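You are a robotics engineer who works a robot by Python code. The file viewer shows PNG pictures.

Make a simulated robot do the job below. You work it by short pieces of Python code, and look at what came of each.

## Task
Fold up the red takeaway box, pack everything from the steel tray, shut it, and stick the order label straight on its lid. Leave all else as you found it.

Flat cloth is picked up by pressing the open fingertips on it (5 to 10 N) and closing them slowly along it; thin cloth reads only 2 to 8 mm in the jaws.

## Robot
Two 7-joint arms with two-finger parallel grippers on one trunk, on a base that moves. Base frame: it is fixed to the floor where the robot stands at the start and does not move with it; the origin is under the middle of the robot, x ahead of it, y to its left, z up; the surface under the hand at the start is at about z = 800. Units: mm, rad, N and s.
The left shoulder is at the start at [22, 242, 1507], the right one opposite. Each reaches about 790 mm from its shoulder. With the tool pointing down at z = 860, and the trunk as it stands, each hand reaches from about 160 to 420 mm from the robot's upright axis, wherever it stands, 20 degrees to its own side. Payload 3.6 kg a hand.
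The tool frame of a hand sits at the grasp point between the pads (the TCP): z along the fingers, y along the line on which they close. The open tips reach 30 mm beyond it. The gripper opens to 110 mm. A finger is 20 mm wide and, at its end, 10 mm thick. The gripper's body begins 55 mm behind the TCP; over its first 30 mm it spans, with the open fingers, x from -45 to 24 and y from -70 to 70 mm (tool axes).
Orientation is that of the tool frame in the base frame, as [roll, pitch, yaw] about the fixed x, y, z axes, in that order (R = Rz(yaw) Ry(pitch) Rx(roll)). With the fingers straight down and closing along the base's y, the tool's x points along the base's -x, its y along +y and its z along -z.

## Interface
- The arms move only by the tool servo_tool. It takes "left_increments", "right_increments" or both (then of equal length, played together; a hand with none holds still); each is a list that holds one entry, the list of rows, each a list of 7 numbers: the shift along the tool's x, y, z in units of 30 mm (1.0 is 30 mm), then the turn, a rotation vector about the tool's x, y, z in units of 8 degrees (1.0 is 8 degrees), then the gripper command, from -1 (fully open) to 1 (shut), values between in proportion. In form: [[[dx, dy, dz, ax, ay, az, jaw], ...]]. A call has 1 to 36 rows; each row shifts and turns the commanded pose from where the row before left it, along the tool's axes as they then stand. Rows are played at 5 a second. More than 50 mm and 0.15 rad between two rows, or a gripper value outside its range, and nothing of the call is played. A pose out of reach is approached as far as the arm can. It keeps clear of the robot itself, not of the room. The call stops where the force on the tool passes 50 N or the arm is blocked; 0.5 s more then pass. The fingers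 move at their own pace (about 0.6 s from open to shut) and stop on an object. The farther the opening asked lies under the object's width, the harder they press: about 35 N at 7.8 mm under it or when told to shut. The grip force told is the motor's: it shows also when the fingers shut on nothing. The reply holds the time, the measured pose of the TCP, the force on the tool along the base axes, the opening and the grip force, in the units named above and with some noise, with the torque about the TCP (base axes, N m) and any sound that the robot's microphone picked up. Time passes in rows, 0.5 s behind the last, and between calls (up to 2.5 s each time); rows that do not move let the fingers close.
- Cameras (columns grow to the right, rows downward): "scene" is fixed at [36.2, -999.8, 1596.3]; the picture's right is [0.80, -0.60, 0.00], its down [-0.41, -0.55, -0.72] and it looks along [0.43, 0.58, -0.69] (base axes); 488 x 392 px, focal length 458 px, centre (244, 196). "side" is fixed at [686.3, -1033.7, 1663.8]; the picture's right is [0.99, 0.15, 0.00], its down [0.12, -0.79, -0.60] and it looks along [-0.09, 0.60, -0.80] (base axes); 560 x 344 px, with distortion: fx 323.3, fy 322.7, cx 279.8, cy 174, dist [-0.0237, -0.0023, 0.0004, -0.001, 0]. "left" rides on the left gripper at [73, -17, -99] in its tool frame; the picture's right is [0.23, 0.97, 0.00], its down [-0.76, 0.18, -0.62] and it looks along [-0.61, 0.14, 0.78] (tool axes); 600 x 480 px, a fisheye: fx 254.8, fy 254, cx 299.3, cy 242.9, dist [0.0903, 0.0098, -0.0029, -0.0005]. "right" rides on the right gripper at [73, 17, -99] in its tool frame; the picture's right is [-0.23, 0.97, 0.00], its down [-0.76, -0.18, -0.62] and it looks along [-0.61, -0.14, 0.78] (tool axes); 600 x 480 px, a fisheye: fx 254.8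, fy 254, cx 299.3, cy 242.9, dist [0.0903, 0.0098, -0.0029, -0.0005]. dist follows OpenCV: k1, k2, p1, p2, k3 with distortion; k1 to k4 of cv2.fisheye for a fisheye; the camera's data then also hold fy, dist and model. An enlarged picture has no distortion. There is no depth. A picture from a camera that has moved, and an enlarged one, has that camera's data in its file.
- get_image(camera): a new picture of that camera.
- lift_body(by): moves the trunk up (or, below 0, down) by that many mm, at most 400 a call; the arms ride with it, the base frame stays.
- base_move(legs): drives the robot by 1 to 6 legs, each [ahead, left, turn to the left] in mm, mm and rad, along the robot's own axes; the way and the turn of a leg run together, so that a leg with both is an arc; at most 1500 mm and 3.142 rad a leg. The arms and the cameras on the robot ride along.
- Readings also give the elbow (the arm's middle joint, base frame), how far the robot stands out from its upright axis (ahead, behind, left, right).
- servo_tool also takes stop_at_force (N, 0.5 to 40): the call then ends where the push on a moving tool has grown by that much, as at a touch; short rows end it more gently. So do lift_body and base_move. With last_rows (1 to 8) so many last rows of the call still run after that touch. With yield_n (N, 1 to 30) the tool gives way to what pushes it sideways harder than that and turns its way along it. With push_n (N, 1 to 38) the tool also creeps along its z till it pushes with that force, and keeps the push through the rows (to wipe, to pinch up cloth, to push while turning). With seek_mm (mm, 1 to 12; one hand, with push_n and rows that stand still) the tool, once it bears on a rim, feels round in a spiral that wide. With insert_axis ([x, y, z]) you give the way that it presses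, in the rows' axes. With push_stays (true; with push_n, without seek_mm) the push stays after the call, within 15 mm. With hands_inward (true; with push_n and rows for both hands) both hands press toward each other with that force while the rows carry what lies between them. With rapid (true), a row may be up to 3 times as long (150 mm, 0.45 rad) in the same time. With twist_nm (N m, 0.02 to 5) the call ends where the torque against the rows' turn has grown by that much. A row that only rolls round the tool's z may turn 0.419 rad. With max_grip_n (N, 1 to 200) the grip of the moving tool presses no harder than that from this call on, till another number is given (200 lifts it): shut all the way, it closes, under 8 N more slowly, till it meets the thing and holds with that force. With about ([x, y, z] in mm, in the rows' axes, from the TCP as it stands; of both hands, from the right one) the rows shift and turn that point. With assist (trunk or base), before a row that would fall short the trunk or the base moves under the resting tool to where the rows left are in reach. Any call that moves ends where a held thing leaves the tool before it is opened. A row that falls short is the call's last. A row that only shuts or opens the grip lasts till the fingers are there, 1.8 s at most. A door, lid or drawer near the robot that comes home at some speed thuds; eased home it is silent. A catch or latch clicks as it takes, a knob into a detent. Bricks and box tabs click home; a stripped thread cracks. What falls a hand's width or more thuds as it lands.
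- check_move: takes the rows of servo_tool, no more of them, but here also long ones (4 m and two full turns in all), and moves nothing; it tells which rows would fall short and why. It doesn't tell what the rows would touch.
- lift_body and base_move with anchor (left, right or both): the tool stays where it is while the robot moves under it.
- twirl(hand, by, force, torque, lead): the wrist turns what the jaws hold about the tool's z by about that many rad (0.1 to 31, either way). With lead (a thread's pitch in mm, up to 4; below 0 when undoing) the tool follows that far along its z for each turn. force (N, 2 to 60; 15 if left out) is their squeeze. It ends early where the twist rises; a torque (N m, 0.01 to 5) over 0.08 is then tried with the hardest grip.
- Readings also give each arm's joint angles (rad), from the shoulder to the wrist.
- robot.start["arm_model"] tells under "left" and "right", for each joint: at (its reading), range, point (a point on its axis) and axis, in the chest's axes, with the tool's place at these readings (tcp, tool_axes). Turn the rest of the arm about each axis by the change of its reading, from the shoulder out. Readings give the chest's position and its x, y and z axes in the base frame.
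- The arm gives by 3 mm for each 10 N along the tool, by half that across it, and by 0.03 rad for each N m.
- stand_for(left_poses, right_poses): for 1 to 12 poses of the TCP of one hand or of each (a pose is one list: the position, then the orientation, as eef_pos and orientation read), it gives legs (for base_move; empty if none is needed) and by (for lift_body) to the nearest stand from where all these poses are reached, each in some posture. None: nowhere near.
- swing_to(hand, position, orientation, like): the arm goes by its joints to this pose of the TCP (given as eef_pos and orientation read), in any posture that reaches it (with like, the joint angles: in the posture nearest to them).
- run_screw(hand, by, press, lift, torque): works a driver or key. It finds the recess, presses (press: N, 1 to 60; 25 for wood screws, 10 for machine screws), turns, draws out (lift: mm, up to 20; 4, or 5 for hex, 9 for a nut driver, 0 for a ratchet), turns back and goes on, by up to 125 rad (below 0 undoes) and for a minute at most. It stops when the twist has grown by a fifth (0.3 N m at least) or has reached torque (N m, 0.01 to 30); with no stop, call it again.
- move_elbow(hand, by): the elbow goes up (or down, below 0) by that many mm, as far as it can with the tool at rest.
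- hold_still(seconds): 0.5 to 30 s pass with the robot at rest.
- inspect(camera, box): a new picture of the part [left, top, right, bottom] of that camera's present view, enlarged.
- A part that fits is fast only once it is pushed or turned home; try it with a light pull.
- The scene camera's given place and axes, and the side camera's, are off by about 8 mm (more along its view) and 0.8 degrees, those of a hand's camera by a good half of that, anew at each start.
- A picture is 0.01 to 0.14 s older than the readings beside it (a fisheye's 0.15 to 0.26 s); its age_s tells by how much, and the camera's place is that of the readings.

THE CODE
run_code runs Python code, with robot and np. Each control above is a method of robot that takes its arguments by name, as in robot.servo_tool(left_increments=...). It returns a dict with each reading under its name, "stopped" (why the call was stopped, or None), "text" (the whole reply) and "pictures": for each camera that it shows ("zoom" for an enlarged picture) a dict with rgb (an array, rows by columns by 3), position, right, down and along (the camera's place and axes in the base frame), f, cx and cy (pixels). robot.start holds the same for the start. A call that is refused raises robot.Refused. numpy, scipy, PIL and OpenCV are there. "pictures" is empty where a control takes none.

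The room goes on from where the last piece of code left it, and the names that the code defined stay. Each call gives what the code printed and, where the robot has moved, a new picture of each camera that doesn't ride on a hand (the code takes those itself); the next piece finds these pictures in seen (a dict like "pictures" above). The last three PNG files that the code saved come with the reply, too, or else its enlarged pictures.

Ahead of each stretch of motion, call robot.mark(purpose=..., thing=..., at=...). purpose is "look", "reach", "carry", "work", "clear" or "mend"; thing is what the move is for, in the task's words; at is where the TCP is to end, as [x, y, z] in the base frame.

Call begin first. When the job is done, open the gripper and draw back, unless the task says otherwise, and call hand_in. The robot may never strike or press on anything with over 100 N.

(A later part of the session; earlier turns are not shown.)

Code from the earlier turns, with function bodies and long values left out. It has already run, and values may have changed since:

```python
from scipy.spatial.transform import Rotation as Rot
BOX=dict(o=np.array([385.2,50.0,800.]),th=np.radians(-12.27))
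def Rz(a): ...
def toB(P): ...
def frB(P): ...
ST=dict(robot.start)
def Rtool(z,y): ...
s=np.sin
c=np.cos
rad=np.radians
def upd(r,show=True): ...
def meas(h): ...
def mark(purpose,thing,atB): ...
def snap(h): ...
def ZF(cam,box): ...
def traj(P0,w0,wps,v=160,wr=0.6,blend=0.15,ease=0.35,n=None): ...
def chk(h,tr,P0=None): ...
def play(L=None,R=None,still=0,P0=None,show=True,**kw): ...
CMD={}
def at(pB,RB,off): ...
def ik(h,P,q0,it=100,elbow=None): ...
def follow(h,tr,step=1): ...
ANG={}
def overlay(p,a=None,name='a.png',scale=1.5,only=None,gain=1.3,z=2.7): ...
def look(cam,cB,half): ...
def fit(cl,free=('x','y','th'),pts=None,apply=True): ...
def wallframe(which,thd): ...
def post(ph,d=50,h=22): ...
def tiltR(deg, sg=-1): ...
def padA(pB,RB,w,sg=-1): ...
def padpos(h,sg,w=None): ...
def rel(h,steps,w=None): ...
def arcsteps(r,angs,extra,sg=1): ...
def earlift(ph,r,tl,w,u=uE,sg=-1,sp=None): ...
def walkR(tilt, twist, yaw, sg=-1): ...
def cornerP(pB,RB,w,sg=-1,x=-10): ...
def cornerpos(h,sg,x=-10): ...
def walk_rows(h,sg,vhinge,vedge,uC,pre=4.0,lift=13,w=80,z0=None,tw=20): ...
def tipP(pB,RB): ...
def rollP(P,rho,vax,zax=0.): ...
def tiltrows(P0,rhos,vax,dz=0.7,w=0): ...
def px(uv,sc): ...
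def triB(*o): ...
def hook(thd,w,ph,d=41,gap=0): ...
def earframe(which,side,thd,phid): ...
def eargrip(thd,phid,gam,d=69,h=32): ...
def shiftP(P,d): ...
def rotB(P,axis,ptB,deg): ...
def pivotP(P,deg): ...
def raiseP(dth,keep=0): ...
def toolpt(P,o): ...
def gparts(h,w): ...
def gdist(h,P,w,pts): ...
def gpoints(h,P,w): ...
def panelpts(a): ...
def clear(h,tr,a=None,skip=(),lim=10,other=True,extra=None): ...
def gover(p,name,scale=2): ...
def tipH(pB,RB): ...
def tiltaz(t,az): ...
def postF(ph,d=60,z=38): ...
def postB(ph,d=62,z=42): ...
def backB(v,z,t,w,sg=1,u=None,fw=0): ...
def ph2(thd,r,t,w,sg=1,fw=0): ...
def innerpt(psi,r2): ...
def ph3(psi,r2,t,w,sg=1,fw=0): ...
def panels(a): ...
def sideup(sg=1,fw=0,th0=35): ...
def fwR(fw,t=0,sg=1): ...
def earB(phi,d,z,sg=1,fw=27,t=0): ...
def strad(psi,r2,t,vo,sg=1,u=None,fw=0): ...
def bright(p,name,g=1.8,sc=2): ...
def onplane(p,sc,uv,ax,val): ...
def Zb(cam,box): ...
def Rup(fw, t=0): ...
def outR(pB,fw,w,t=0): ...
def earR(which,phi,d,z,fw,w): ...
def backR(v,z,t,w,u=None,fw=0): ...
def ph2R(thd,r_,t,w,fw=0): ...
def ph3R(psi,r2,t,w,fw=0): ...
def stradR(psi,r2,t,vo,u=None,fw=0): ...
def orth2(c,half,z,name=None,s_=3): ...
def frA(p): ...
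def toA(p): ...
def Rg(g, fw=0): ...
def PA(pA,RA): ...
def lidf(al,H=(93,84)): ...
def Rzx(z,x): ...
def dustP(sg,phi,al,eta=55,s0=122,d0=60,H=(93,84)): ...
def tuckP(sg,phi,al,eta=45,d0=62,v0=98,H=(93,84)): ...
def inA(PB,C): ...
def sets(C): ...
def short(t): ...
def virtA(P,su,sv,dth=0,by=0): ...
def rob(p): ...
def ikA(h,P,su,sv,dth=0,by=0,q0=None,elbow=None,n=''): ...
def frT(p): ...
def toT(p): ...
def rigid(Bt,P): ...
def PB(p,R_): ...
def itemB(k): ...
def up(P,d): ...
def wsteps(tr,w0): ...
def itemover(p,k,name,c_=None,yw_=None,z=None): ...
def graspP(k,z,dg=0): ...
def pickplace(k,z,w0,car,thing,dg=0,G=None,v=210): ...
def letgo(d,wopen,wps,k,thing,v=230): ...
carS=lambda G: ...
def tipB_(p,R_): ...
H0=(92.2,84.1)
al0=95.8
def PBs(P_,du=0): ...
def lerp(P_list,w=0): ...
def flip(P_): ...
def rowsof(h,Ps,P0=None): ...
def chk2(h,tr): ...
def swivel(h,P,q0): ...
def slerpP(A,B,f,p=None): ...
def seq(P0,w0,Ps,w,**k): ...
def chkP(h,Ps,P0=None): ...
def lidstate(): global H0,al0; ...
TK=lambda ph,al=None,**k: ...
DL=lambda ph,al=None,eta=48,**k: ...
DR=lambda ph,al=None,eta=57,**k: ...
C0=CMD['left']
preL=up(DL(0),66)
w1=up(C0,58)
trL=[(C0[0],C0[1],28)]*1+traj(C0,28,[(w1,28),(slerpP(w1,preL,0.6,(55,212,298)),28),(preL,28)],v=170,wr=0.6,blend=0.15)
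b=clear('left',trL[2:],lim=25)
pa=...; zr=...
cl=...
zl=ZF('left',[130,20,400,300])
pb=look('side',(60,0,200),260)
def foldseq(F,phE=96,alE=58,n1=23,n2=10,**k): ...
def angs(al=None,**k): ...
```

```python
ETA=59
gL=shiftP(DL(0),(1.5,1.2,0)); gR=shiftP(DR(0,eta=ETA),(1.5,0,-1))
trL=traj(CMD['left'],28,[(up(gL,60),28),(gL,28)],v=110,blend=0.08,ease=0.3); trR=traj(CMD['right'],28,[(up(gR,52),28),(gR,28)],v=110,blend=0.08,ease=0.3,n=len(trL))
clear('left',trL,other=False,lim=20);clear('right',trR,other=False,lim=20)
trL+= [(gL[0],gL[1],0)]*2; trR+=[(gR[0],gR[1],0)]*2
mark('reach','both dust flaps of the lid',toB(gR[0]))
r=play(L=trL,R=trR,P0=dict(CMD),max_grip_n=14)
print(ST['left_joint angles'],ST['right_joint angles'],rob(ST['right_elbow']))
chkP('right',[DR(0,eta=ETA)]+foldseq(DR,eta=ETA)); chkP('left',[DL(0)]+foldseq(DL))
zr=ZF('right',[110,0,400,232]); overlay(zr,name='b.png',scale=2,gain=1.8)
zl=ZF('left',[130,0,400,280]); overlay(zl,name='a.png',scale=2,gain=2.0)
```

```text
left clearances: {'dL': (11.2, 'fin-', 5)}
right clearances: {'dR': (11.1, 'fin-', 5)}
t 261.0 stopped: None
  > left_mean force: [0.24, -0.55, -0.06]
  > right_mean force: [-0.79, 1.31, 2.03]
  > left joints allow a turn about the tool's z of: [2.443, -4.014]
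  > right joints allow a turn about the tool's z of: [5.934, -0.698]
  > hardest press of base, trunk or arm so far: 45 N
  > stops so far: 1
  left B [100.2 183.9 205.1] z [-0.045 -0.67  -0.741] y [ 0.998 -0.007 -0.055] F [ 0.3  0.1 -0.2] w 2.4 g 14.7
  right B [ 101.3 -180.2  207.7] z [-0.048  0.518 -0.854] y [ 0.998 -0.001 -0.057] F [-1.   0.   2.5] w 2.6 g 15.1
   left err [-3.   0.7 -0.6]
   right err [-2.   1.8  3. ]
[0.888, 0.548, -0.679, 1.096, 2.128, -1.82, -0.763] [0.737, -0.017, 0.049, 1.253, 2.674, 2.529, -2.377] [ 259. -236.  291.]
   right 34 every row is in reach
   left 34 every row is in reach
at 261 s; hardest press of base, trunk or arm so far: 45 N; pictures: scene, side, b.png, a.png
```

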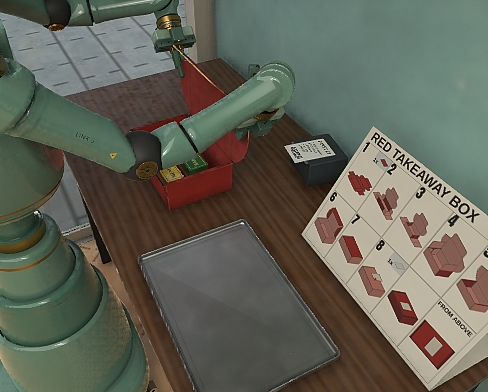

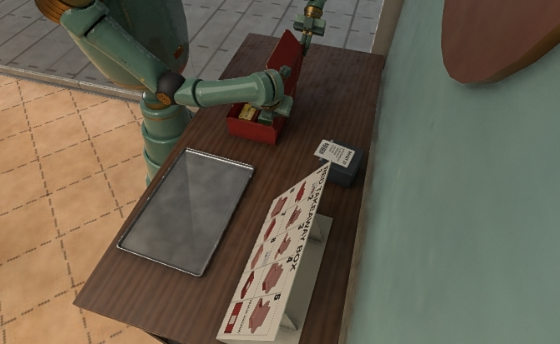

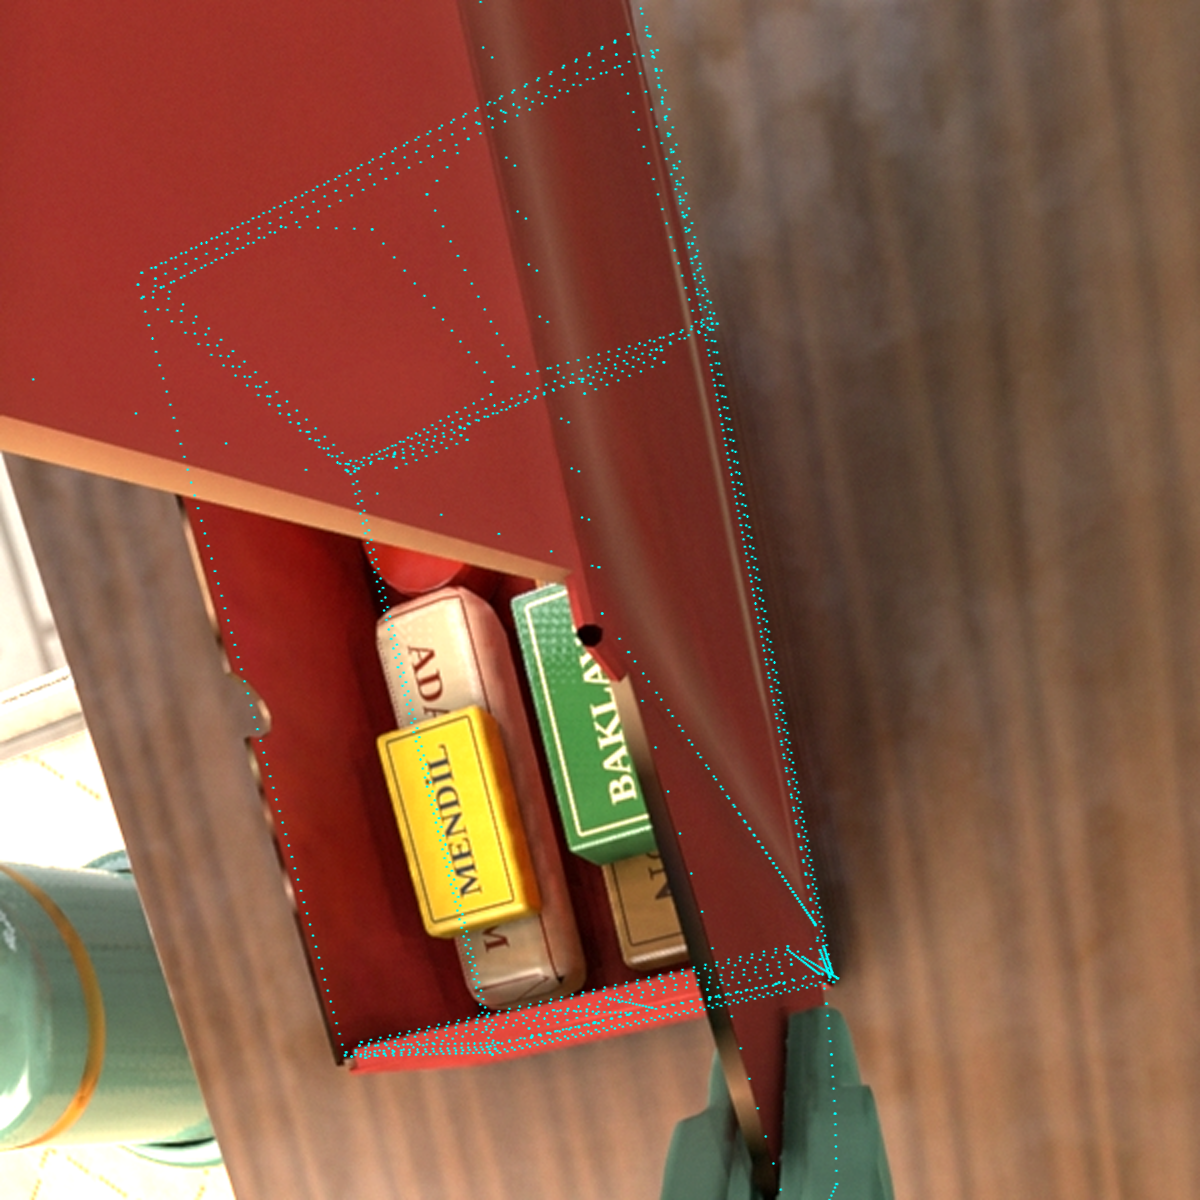

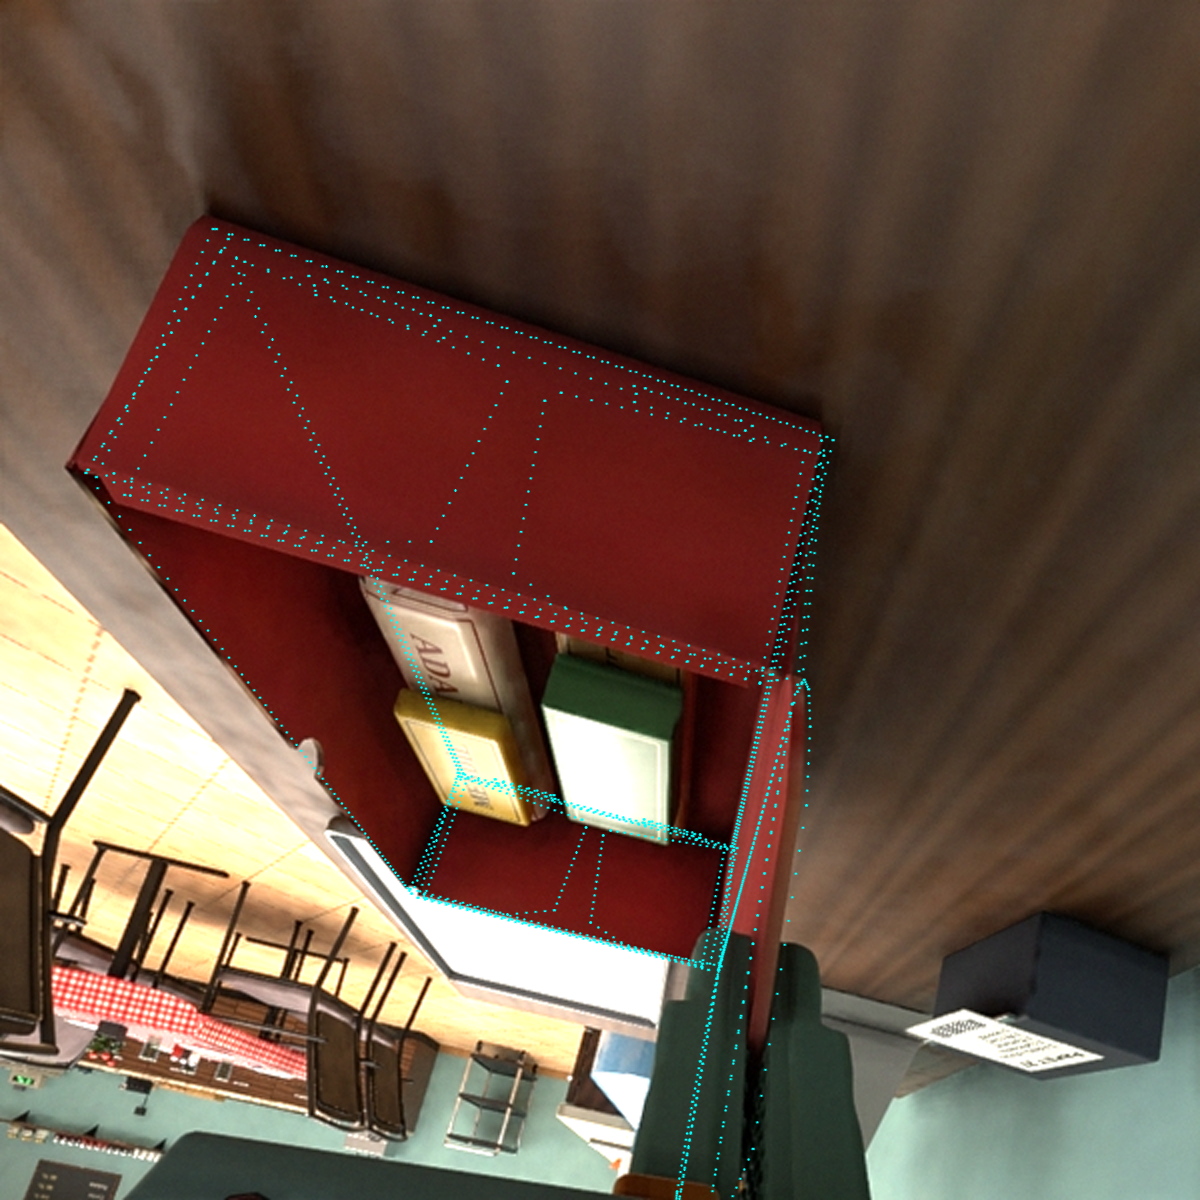

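```python
BOX['o']=BOX['o']+Rz(BOX['th'])@[-1.5,0,0]
FL=lambda ph,al=None: DL(ph,al,d0=61.8,s0=121.5)
FR=lambda ph,al=None: shiftP(DR(ph,al,eta=ETA,d0=57.6,s0=123),(0,-0.8,0))
x=np.arange(1,25)/24; phs=96*np.where(x<0.08,x*x/0.16,np.where(x>0.92,0.92-(1-x)**2/0.16,x-0.04))/0.92
print(np.diff(phs).round(1))
trL=[FL(p)+(0,) for p in phs]; trR=[FR(p)+(0,) for p in phs]
t1=chk('left',trL);t2=chk('right',trR)
if 'every row' in t1 and 'every row' in t2:
    mark('work','fold the dust flaps of the lid inward',toB(trR[-1][0]))
    r=play(L=trL,R=trR,P0=dict(CMD))
    print(ST['left_joint angles'],ST['right_joint angles'],rob(ST['right_elbow']),ST['left_wrist_torque'],ST['right_wrist_torque'])
    ANG['dL']=ANG['dR']=96
    pr=snap('right'); overlay(pr,name='b.png',scale=2,gain=1.8)
    pl=snap('left'); overlay(pl,name='a.png',scale=2,gain=2.0)
    pb=look('side',(40,0,150),260); overlay(pb,name='c.png',scale=2,gain=1.6)
```

```text
[3.4 4.3 4.3 4.3 4.3 4.3 4.3 4.3 4.3 4.3 4.3 4.3 4.3 4.3 4.3 4.3 4.3 4.3 4.3 4.3 4.3 3.4 1.1]
left 24 rows: every row is in reach
right 24 rows: every row is in reach
t 264.1 stopped: None
  > right hand out of reach, approached as far as the arm can: row 11 (row 11: the arm would meet the robot's body; short by 5.0 mm and 0.07 rad)
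  > left joints allow a turn about the tool's z of: [3.142, -2.793]
  > right joints allow a turn about the tool's z of: [0.0, -1.571]
  > hardest press of base, trunk or arm so far: 45 N
  > stops so far: 1
  left B [ 56.3 166.4 209. ] z [ 0.419 -0.485 -0.768] y [ 0.723  0.689 -0.04 ] F [-1.   3.6 -0.7] w 2.4 g 15.0
  right B [  64.6 -167.3  210.2] z [ 0.282  0.398 -0.873] y [ 0.769 -0.638 -0.042] F [ 0.7 -2.6 -1.3] w 2.6 g 15.3
   left err [16.  50.8  0.5]
   right err [ 20.  -50.6   0.5]
[0.532, 0.773, -0.63, 1.85, 1.412, -1.264, 0.168] [0.438, -0.202, 0.084, 1.782, 2.468, 2.354, -1.679] [ 180. -181.  247.] [-0.01, 0.07, -0.09] [0.06, 0.03, 0.01]
at 264 s; hardest press of base, trunk or arm so far: 45 N; pictures: scene, side, b.png, a.png, c.png
```

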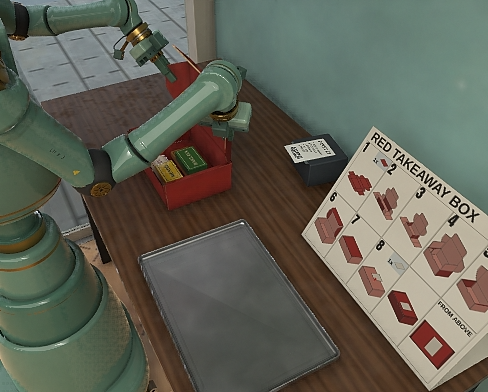

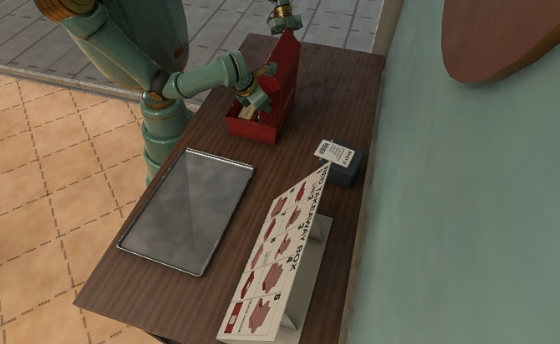

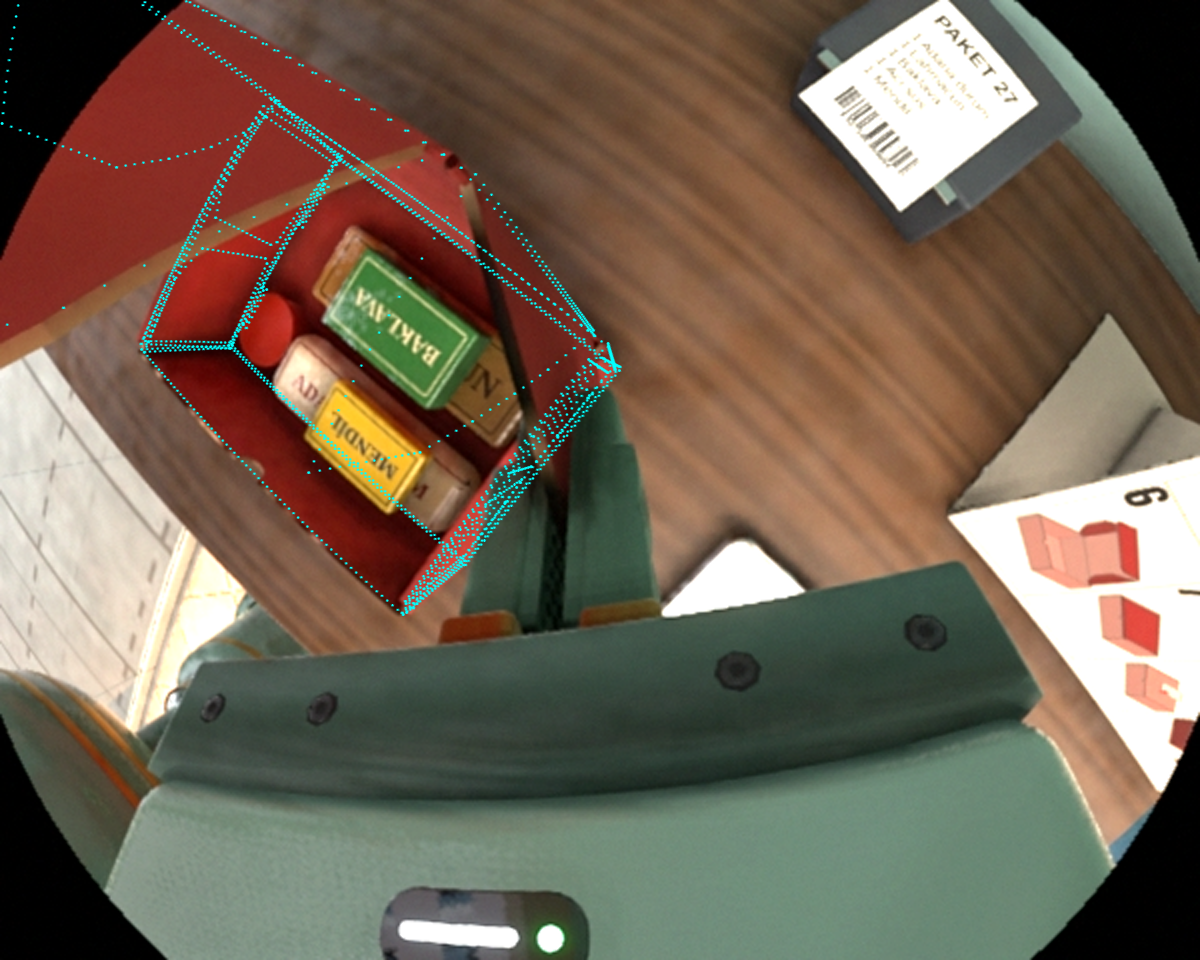

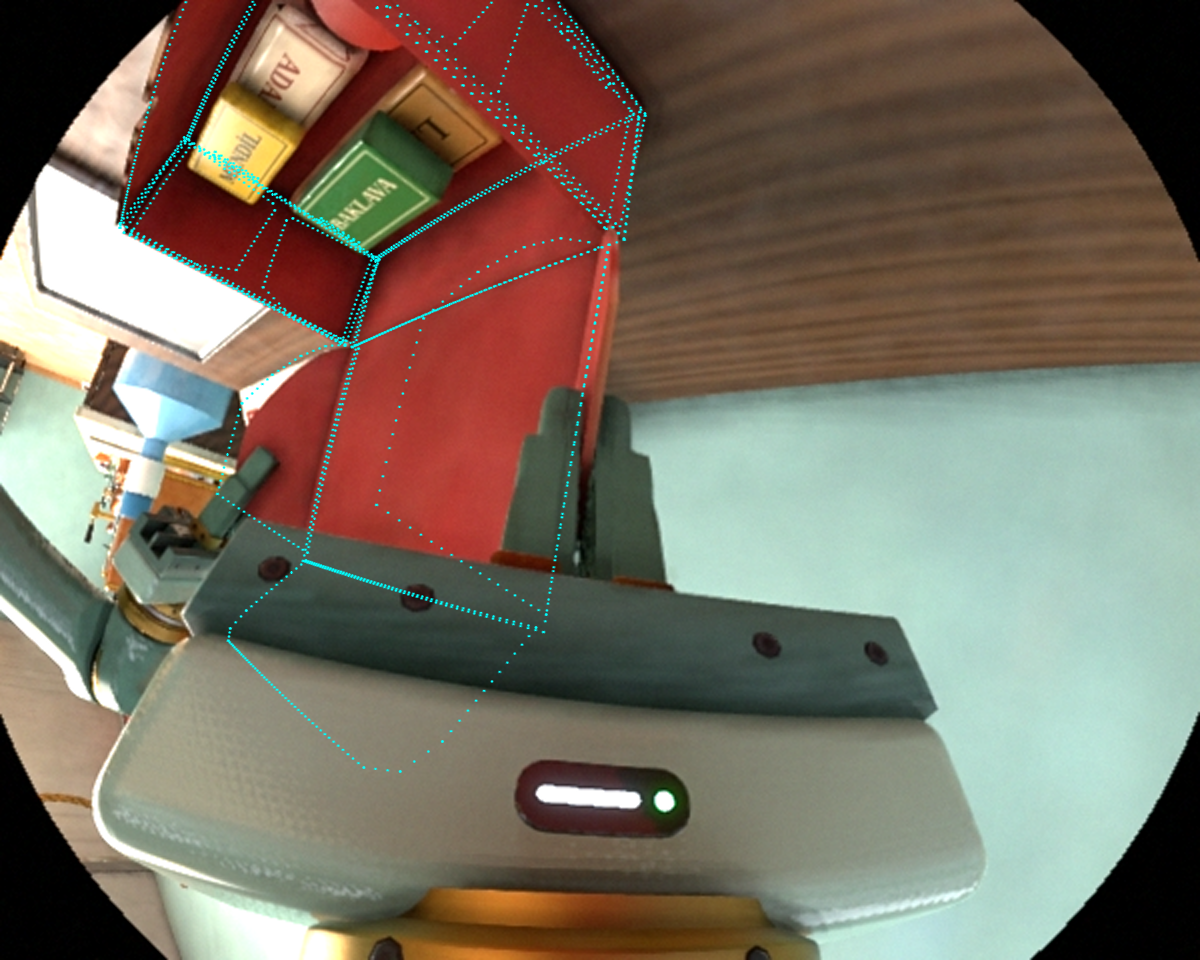

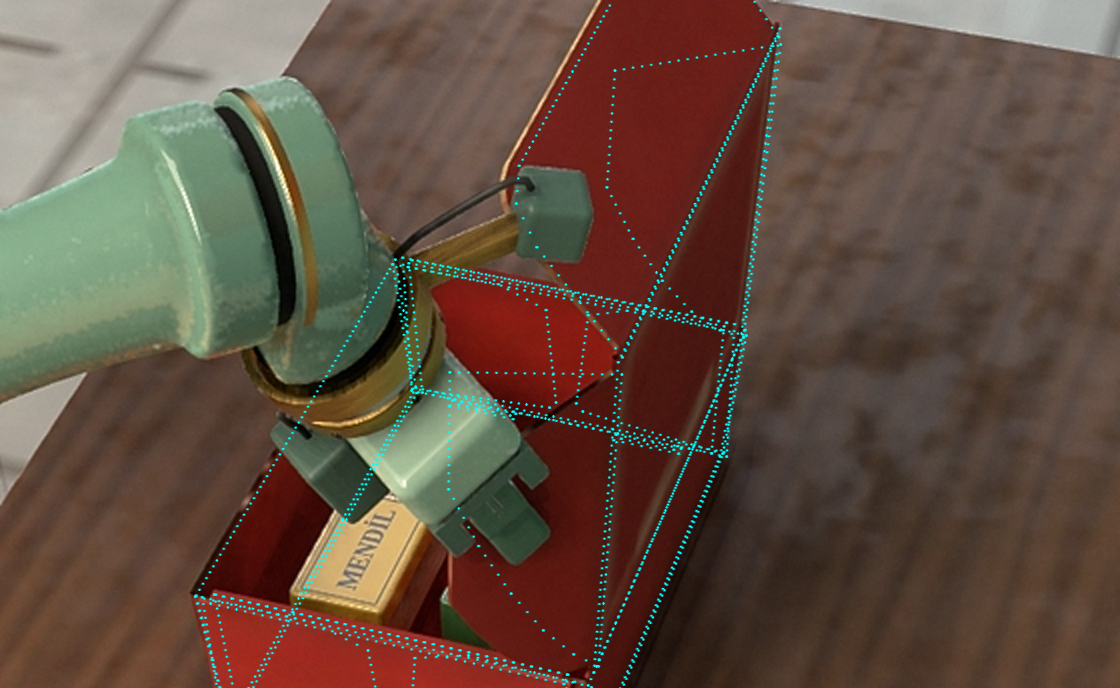

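```python
print(phs[8:12])
for s_ in swivel('right',meas('right'),ST['right_joint angles']): print(s_)
for ph in (60,96):
    print(ph)
    for s_ in swivel('right',FR(ph),ST['right_joint angles']): print('  ',s_)
print(toB(ST['right_elbow']))
for h,F in(('left',FL),('right',FR)):
    best=min(np.arange(35,50,0.25),key=lambda p:np.linalg.norm(Rot.from_matrix(F(p)[1].T@meas(h)[1]).as_rotvec())); print(h,best,(toB(meas(h)[0])-toB(F(best)[0])).round(1))
```

```text
[34.957 39.304 43.652 48.   ]
([-246.0, -196.0, 251.0], np.float64(0.0), array([ 0.45, -0.28,  0.15,  1.78,  2.37,  2.38, -1.78]))
([-243.0, -264.0, 240.0], np.float64(0.0), array([ 0.44, -0.04, -0.06,  1.78,  2.71,  2.26, -1.44]))
([-240.0, -290.0, 241.0], np.float64(0.0), array([ 0.45,  0.05, -0.15,  1.78,  2.84,  2.19, -1.31]))
([-240.0, -290.0, 241.0], np.float64(0.0), array([ 0.45,  0.05, -0.15,  1.78,  2.84,  2.19, -1.31]))
([-240.0, -290.0, 241.0], np.float64(0.0), array([ 0.45,  0.05, -0.15,  1.78,  2.84,  2.19, -1.31]))
([-240.0, -290.0, 241.0], np.float64(0.0), array([ 0.45,  0.05, -0.15,  1.78,  2.84,  2.19, -1.31]))
60
   ([-276.0, -203.0, 235.0], np.float64(0.0), array([ 0.33, -0.24, -0.05,  1.9 ,  2.39,  2.18, -1.19]))
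   ([-262.0, -278.0, 230.0], np.float64(0.0), array([ 0.37,  0.03, -0.26,  1.9 ,  2.65,  2.12, -0.87]))
   ([-248.0, -324.0, 241.0], np.float64(0.0), array([ 0.43,  0.19, -0.4 ,  1.9 ,  2.84,  2.04, -0.65]))
   ([-248.0, -324.0, 241.0], np.float64(0.0), array([ 0.43,  0.19, -0.4 ,  1.9 ,  2.84,  2.04, -0.65]))
   ([-248.0, -324.0, 241.0], np.float64(0.0), array([ 0.43,  0.19, -0.4 ,  1.9 ,  2.84,  2.04, -0.65]))
   ([-247.0, -324.0, 241.0], np.float64(0.1), array([ 0.43,  0.19, -0.4 ,  1.9 ,  2.84,  2.04, -0.65]))
96
   ([-263.0, -229.0, 234.0], np.float64(0.0), array([ 0.38, -0.11, -0.46,  1.85,  2.12,  2.22, -0.29]))
   ([-232.0, -282.0, 245.0], np.float64(0.0), array([ 0.49,  0.07, -0.64,  1.85,  2.3 ,  2.27, -0.08]))
   ([-202.0, -322.0, 268.0], np.float64(0.0), array([ 0.62,  0.21, -0.82,  1.85,  2.51,  2.24,  0.14]))
   ([-176.0, -351.0, 297.0], np.float64(0.0), array([ 0.76,  0.32, -0.99,  1.85,  2.71,  2.17,  0.37]))
   ([-160.0, -365.0, 318.0], np.float64(0.0), array([ 0.86,  0.37, -1.11,  1.85,  2.84,  2.11,  0.51]))
   ([-160.0, -365.0, 318.0], np.float64(0.0), array([ 0.86,  0.37, -1.11,  1.85,  2.84,  2.11,  0.51]))
[-245.872 -218.643  246.9  ]
left 43.5 [-2.9 -0.5  1.6]
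right 39.75 [-0.4 -0.2  1.6]
at 264 s; hardest press of base, trunk or arm so far: 45 N; pictures: none, as the robot has not moved
```

```python
mark('work','fold the dust flaps of the lid inward',toB(FR(96)[0]))
r=upd(robot.move_elbow(hand='right',by=-12))
print(ST['right_joint angles'],toB(ST['right_elbow']).round(0),rob(ST['right_elbow']))
chkP('right',[FR(p) for p in np.linspace(40,96,14)[1:]]+[FR(96,al) for al in np.linspace(al0,56,12)[1:]])
```

```text
t 264.5 stopped: None
  > hardest press of base, trunk or arm so far: 45 N
  > stops so far: 1
  left B [ 56.4 166.3 209. ] z [ 0.419 -0.485 -0.768] y [ 0.723  0.689 -0.04 ] F [-0.4  3.3 -1.4] w 2.4 g 14.8
  right B [  64.6 -167.3  210.2] z [ 0.282  0.398 -0.873] y [ 0.769 -0.638 -0.042] F [ 0.3 -3.1 -3. ] w 2.6 g 14.6
[0.438, -0.202, 0.082, 1.782, 2.468, 2.356, -1.679] [-246. -217.  245.] [ 179. -180.  245.]
   right 24 every row is in reach
at 265 s; hardest press of base, trunk or arm so far: 45 N; pictures: scene, side
```

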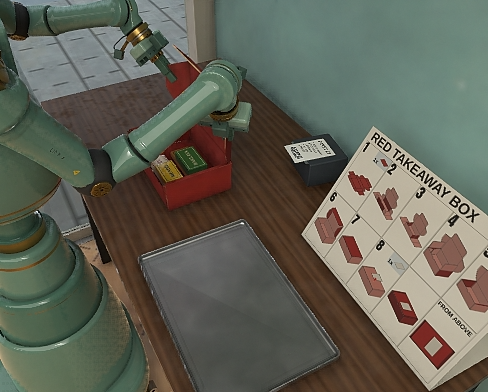

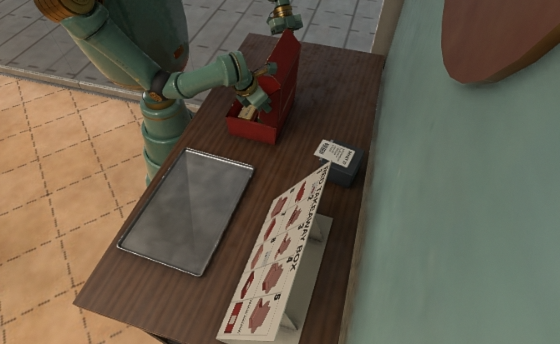

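```python
n=14; x=np.arange(1,n+1)/n; e=0.1; f=np.where(x<e,x*x/(2*e),np.where(x>1-e,1-e-(1-x)**2/(2*e),x-e/2))/(1-e)
dz=lambda P,k: shiftP(P,(0,0,-1.5*k))
trL=[dz(FL(43.65+(96-43.65)*k),min(1,4*k))+(0,) for k in f]; trR=[dz(FR(39.75+(96-39.75)*k),min(1,4*k))+(0,) for k in f]
P0={'left':FL(43.65),'right':meas('right')}
t1=chk('left',trL);t2=chk('right',trR)
if 'every row' in t1 and 'every row' in t2:
    r=play(L=trL,R=trR,P0=P0)
    print(ST['left_joint angles'],ST['right_joint angles'],rob(ST['right_elbow']),ST['left_wrist_torque'],ST['right_wrist_torque'])
    pr=snap('right'); overlay(pr,name='b.png',scale=2,gain=1.8)
    pl=snap('left'); overlay(pl,name='a.png',scale=2,gain=2.0)
    pb=look('side',(40,0,150),260); overlay(pb,name='c.png',scale=2,gain=1.6)
```

```text
left 14 rows: every row is in reach
right 14 rows: every row is in reach
t 268.1 stopped: None
  > left joints allow a turn about the tool's z of: [5.585, -1.396]
  > right joints allow a turn about the tool's z of: [0.0, -3.491]
  > hardest press of base, trunk or arm so far: 45 N
  > stops so far: 1
  left B [ 37.1 113.2 207.4] z [ 0.631  0.066 -0.773] y [-0.101  0.995  0.003] F [-2.1  1.4 -0.3] w 2.4 g 15.1
  right B [  41.  -116.8  208.3] z [ 0.472 -0.058 -0.88 ] y [-0.11  -0.994  0.007] F [ 1.1 -2.8  3.6] w 2.6 g 14.8
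   left err [-3.3 -2.3  0.4]
   right err [-3.6 -0.   0.1]
[0.394, 0.326, -0.658, 2.037, 0.628, -1.958, 1.426] [0.361, -0.134, -0.445, 1.859, 2.098, 2.206, -0.298] [ 155. -183.  233.] [0.08, -0.05, 0.01] [0.01, -0.16, -0.03]
at 268 s; hardest press of base, trunk or arm so far: 45 N; pictures: scene, side, b.png, a.png, c.png
```

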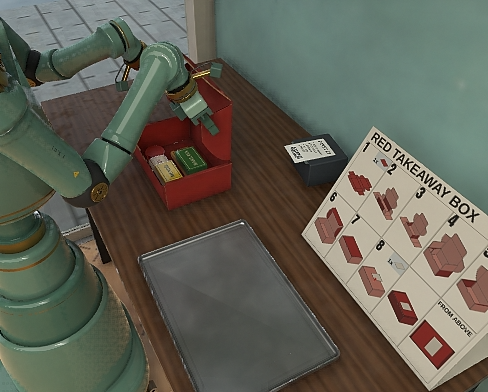

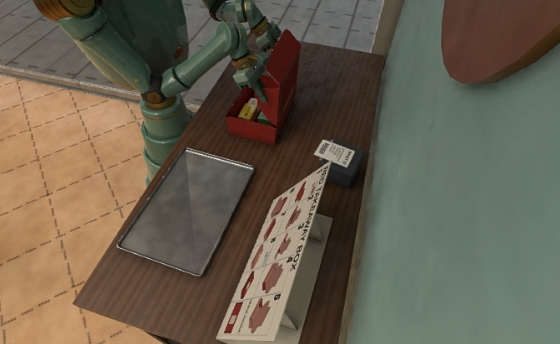

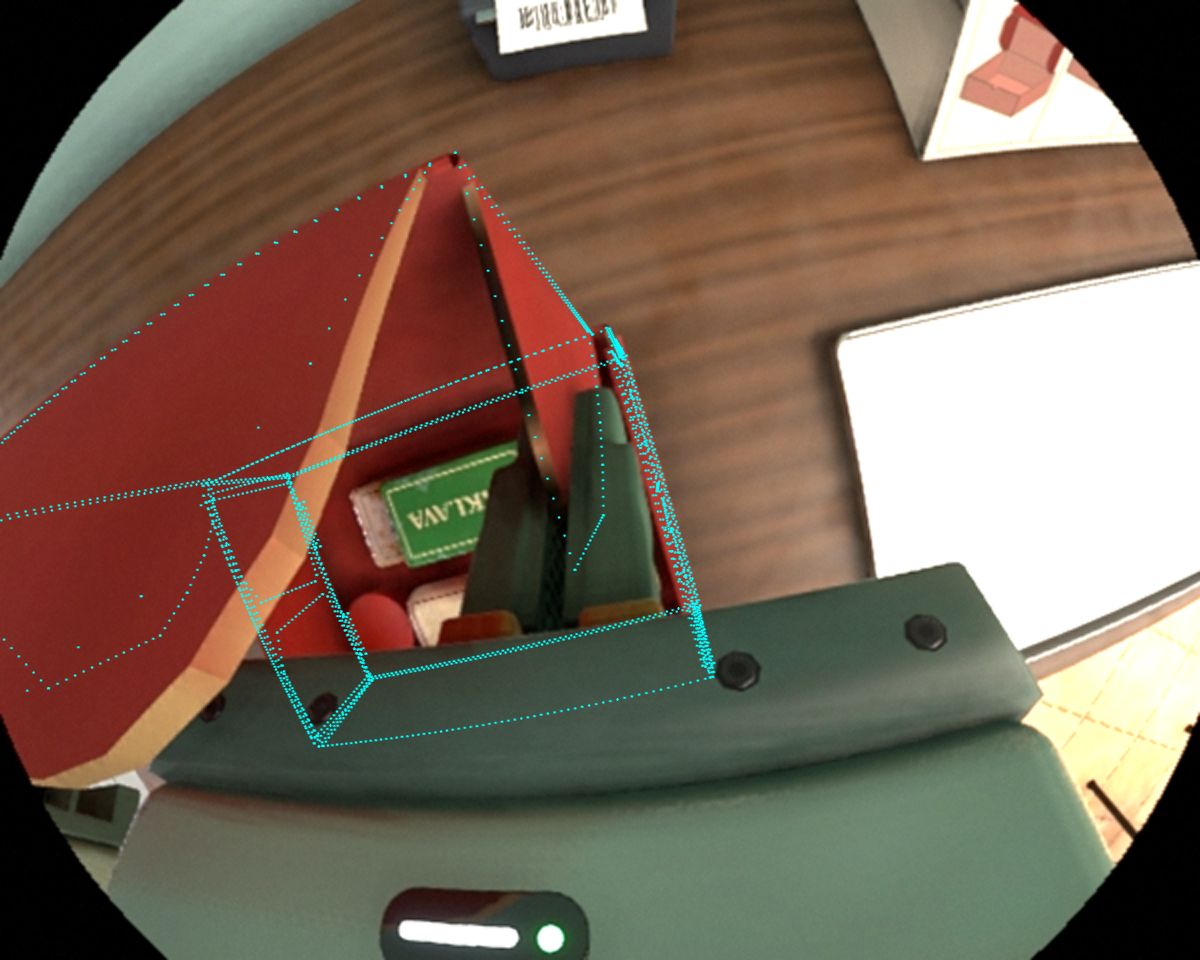

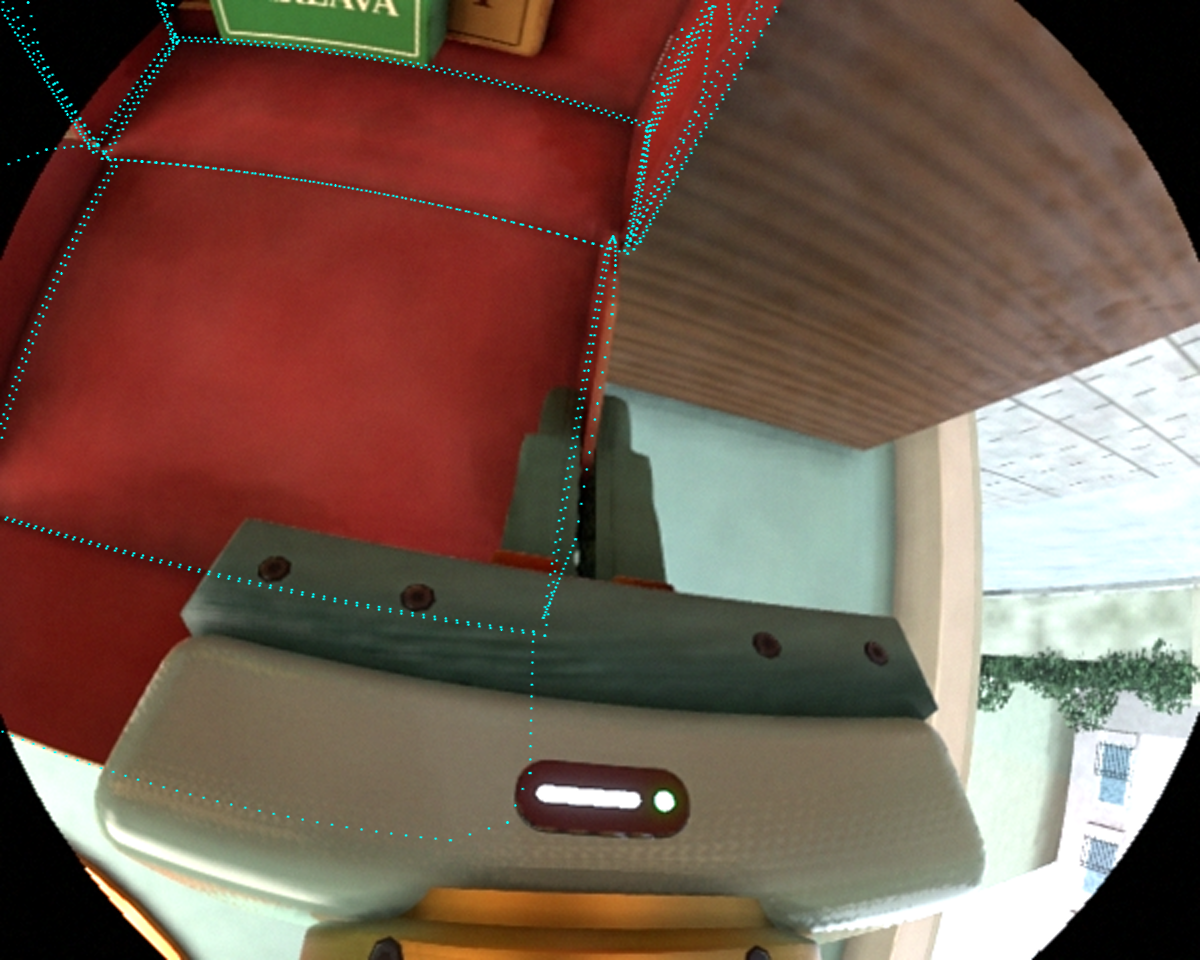

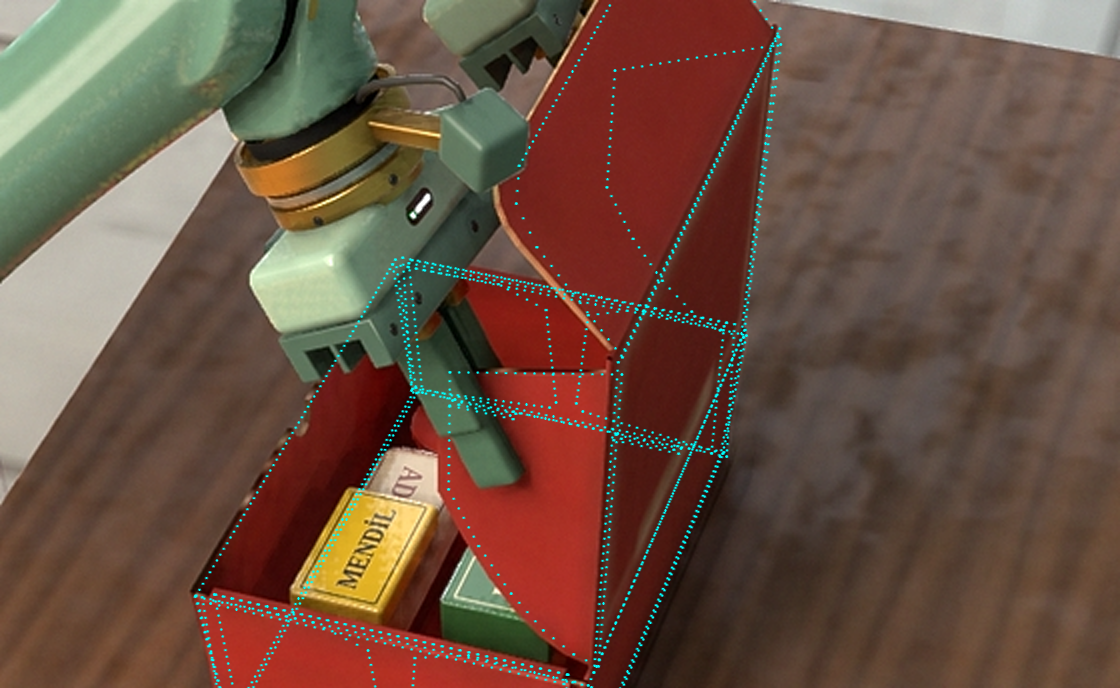

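```python
def tuckpush(ph,al,Rb,d=48,vc=-30,gap=0,H=None):
    o,es,n=lidf(al,H or H0); et=es*c(rad(ph))+n*s(rad(ph)); no=es*s(rad(ph))-n*c(rad(ph))
    m=np.abs(Rb.T@no); hh=10*m[0]+8.5*m[1]+9*m[2]
    return at(o+es*169.5+et*d+[0,vc,0]+no*(1.35+hh+gap),Rb,(0,0,21))
def holdP(al,zd=(-0.1,-0.42,-0.9),al_ref=27,sr=15,vr=25,w=100,gap=0,H=None,sgn=1):
    H=H or H0
    o,es,n=lidf(al_ref,H); z=np.array(zd,float); z/=np.linalg.norm(z); y=np.cross(-n,z); y/=np.linalg.norm(y)
    if y[0]*sgn<0:y=-y
    Rb=Rtool(z,y); xs=np.sign(Rb[:,0]@n)
    P=at(o+es*sr+[0,vr,0]-n*(1.35+gap),Rb,(xs*10,sgn*(w/2+2),30))
    return rotB(P,(0,1,0),(H[0],0,H[1]),al-al_ref)
RP=Rtool((0.42,0.6,-0.68),(0.82,-0.57,0)); RP=RP if RP[2,0]>0 else RP@np.diag([-1.,-1,1]); print(RP.round(2))
ALE=57
E=shiftP(FR(96,ALE),(0,0,-0.8))
def yawat(P,deg,d): 
    Q=up(P,d); tip=toB(Q[0]+Q[1][:,2]*30); return rotB(Q,(0,0,1),tip,deg)
ret=[yawat(E,4,12),yawat(E,9,24),yawat(E,14,36),yawat(E,20,48),shiftP(yawat(E,25,60),(0,-6,0)),shiftP(yawat(E,30,64),(0,-35,0))]
print([toB(p[0]).round(0) for p in ret])
W1=slerpP(ret[-1],tuckpush(42,27,RP),0.5,(-100,-175,195)); 
Ps=[shiftP(FR(96,al),(0,0,-0.8)) for al in np.linspace(al0,ALE,12)[1:]]+ret+[W1,tuckpush(42,27,RP,vc=-120,gap=20),tuckpush(42,27,RP,gap=15)]+[tuckpush(p,27,RP) for p in (42,60,80,104)]+[tuckpush(104,20,RP)]
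chkP('right',Ps)
q=ST['right_joint angles']
for P in Ps[::2]:
    q,e,ea,Pt=ik('right',P,q); print(toB(P[0]).round(0),q.round(2),round(e,1),'elb',rob(Pt[3]),'wr',rob(Pt[5]))
Hh=holdP(27); print(toB(Hh[0]).round(1),(Rz(BOX['th']).T@Hh[1]).round(2))
for sg in(1,-1): print(toB(Hh[0]+Hh[1]@[10,sg*52,30]).round(1),toB(Hh[0]+Hh[1]@[-10,sg*52,30]).round(1))
```

```text
[[ 0.39  0.82  0.42]
 [ 0.56 -0.57  0.6 ]
 [ 0.73  0.   -0.68]]
[array([ -31., -118.,  160.]), array([ -41., -120.,  166.]), array([ -52., -121.,  171.]), array([ -62., -123.,  176.]), array([ -72., -131.,  181.]), array([ -74., -162.,  183.])]
   right 25 every row is in reach
[  37. -117.  206.] [ 0.31 -0.13 -0.45  1.89  2.12  2.12 -0.25] 0.0 elb [ 142. -186.  227.] wr [367. -72. 368.]
[  24. -117.  198.] [ 0.2  -0.12 -0.49  1.97  2.14  1.91 -0.12] 0.0 elb [ 107. -190.  216.] wr [336. -72. 349.]
[  11. -117.  190.] [ 0.09 -0.08 -0.53  2.01  2.16  1.7   0.03] 0.0 elb [  75. -199.  209.] wr [307. -71. 326.]
[  -0. -117.  179.] [-0.   -0.04 -0.57  2.03  2.15  1.49  0.2 ] 0.0 elb [  45. -211.  206.] wr [280. -71. 299.]
[ -11. -117.  168.] [-0.08  0.   -0.6   2.01  2.1   1.28  0.4 ] 0.0 elb [  20. -223.  205.] wr [257. -70. 270.]
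[ -20. -117.  155.] [-0.14  0.03 -0.62  1.96  1.99  1.09  0.62] 0.0 elb [  -0. -232.  207.] wr [238. -70. 239.]
[ -41. -120.  166.] [-0.17  0.17 -0.65  2.09  2.17  1.05  0.54] 0.0 elb [ -10. -275.  210.] wr [216. -99. 249.]
[ -62. -123.  176.] [-0.17  0.36 -0.68  2.21  2.4   0.98  0.48] 0.0 elb [  -7. -332.  222.] wr [ 201. -135.  260.]
[ -74. -162.  183.] [-0.17  0.65 -0.64  2.29  2.68  0.82  0.52] 0.0 elb [   3. -414.  260.] wr [ 198. -201.  267.]
[-120. -133.  198.] [ 1.42  0.89 -2.23  2.41  2.86  0.85  1.1 ] 0.0 elb [ 243. -468.  456.] wr [ 225. -210.  327.]
[-115.  -43.  178.] [ 1.32  0.53 -2.13  2.26  2.86  1.07  1.13] 0.0 elb [ 301. -378.  419.] wr [ 232. -120.  307.]
[-105.  -43.  146.] [ 1.25  0.53 -2.13  2.14  2.83  0.98  1.16] 0.0 elb [ 295. -375.  401.] wr [ 242. -120.  275.]
[-94. -43. 110.] [ 1.18  0.51 -2.12  2.01  2.79  0.88  1.21] 0.0 elb [ 288. -370.  381.] wr [ 253. -120.  239.]
[ 55.6  -0.6 140.1] [[-0.7   0.71 -0.1 ]
 [ 0.68  0.61 -0.42]
 [-0.24 -0.36 -0.9 ]]
[82.5 25.  91.8] [96.4 11.5 96.6]
[  8.7 -38.  129.4] [ 22.7 -51.5 134.2]
at 268 s; hardest press of base, trunk or arm so far: 45 N; pictures: scene, side
```

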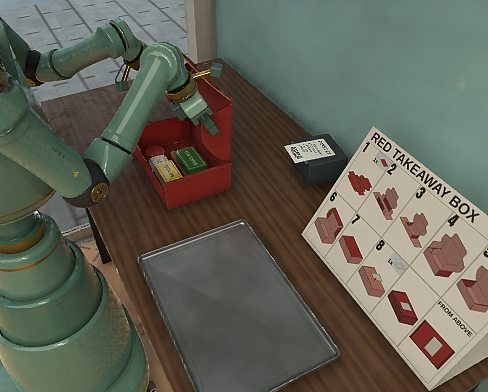

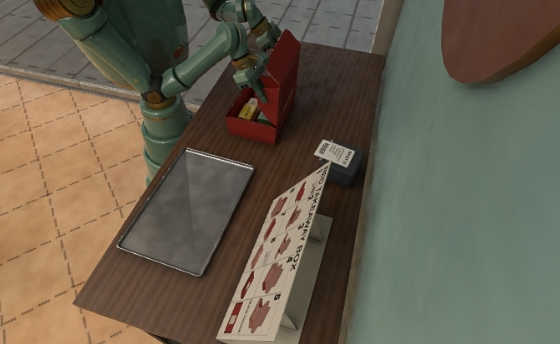

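```python
n=12; x=np.arange(1,n+1)/n; e=0.12; f=np.where(x<e,x*x/(2*e),np.where(x>1-e,1-e-(1-x)**2/(2*e),x-e/2))/(1-e)
trL=[shiftP(FL(96,al0+(ALE-al0)*k),(0,0,-1.5))+(0,) for k in f]; trR=[shiftP(FR(96,al0+(ALE-al0)*k),(0,0,-0.8))+(0,) for k in f]
t1=chk('left',trL);t2=chk('right',trR)
if 'every row' in t1 and 'every row' in t2:
    mark('work','tip the lid forward with its dust flaps inside the walls',toB(trR[-1][0]))
    r=play(L=trL,R=trR,P0=dict(CMD),still=0)
    print(ST['left_joint angles'],ST['right_joint angles'],rob(ST['right_elbow']),ST['left_wrist_torque'],ST['right_wrist_torque'])
    ANG.update(angs(ALE)); lidstate()
    pr=snap('right'); overlay(pr,name='b.png',scale=2,gain=1.8)
    pl=snap('left'); overlay(pl,name='a.png',scale=2,gain=2.0)
    pb=look('side',(40,-40,120),200); overlay(pb,name='c.png',scale=2,gain=1.6)
```

```text
left 12 rows: every row is in reach
right 12 rows: every row is in reach
t 271.0 stopped: None
  > left joints allow a turn about the tool's z of: [6.283, -1.92]
  > right joints allow a turn about the tool's z of: [0.698, -4.887]
  > hardest press of base, trunk or arm so far: 45 N
  > stops so far: 1
  left B [-24.8 113.6 152.2] z [ 0.965  0.07  -0.254] y [-0.088  0.994 -0.061] F [ 0.9  2.7 -0.9] w 2.4 g 14.6
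  right B [ -22.6 -117.1  157.8] z [ 0.9   -0.053 -0.433] y [-0.085 -0.995 -0.055] F [ 0.2 -2.1  5.2] w 2.6 g 15.2
   left err [-2.3 -1.9  1.4]
   right err [-2.8 -0.4  2.8]
[0.124, 0.545, -1.019, 1.967, -0.599, -1.323, 1.927] [-0.119, 0.079, -0.661, 1.974, 1.974, 1.138, 0.654] [   7. -246.  207.] [0.0, -0.3, 0.14] [-0.16, -0.01, -0.11]
H0 [95.2 83.8] al0 57.0
at 271 s; hardest press of base, trunk or arm so far: 45 N; pictures: scene, side, b.png, a.png, c.png
```

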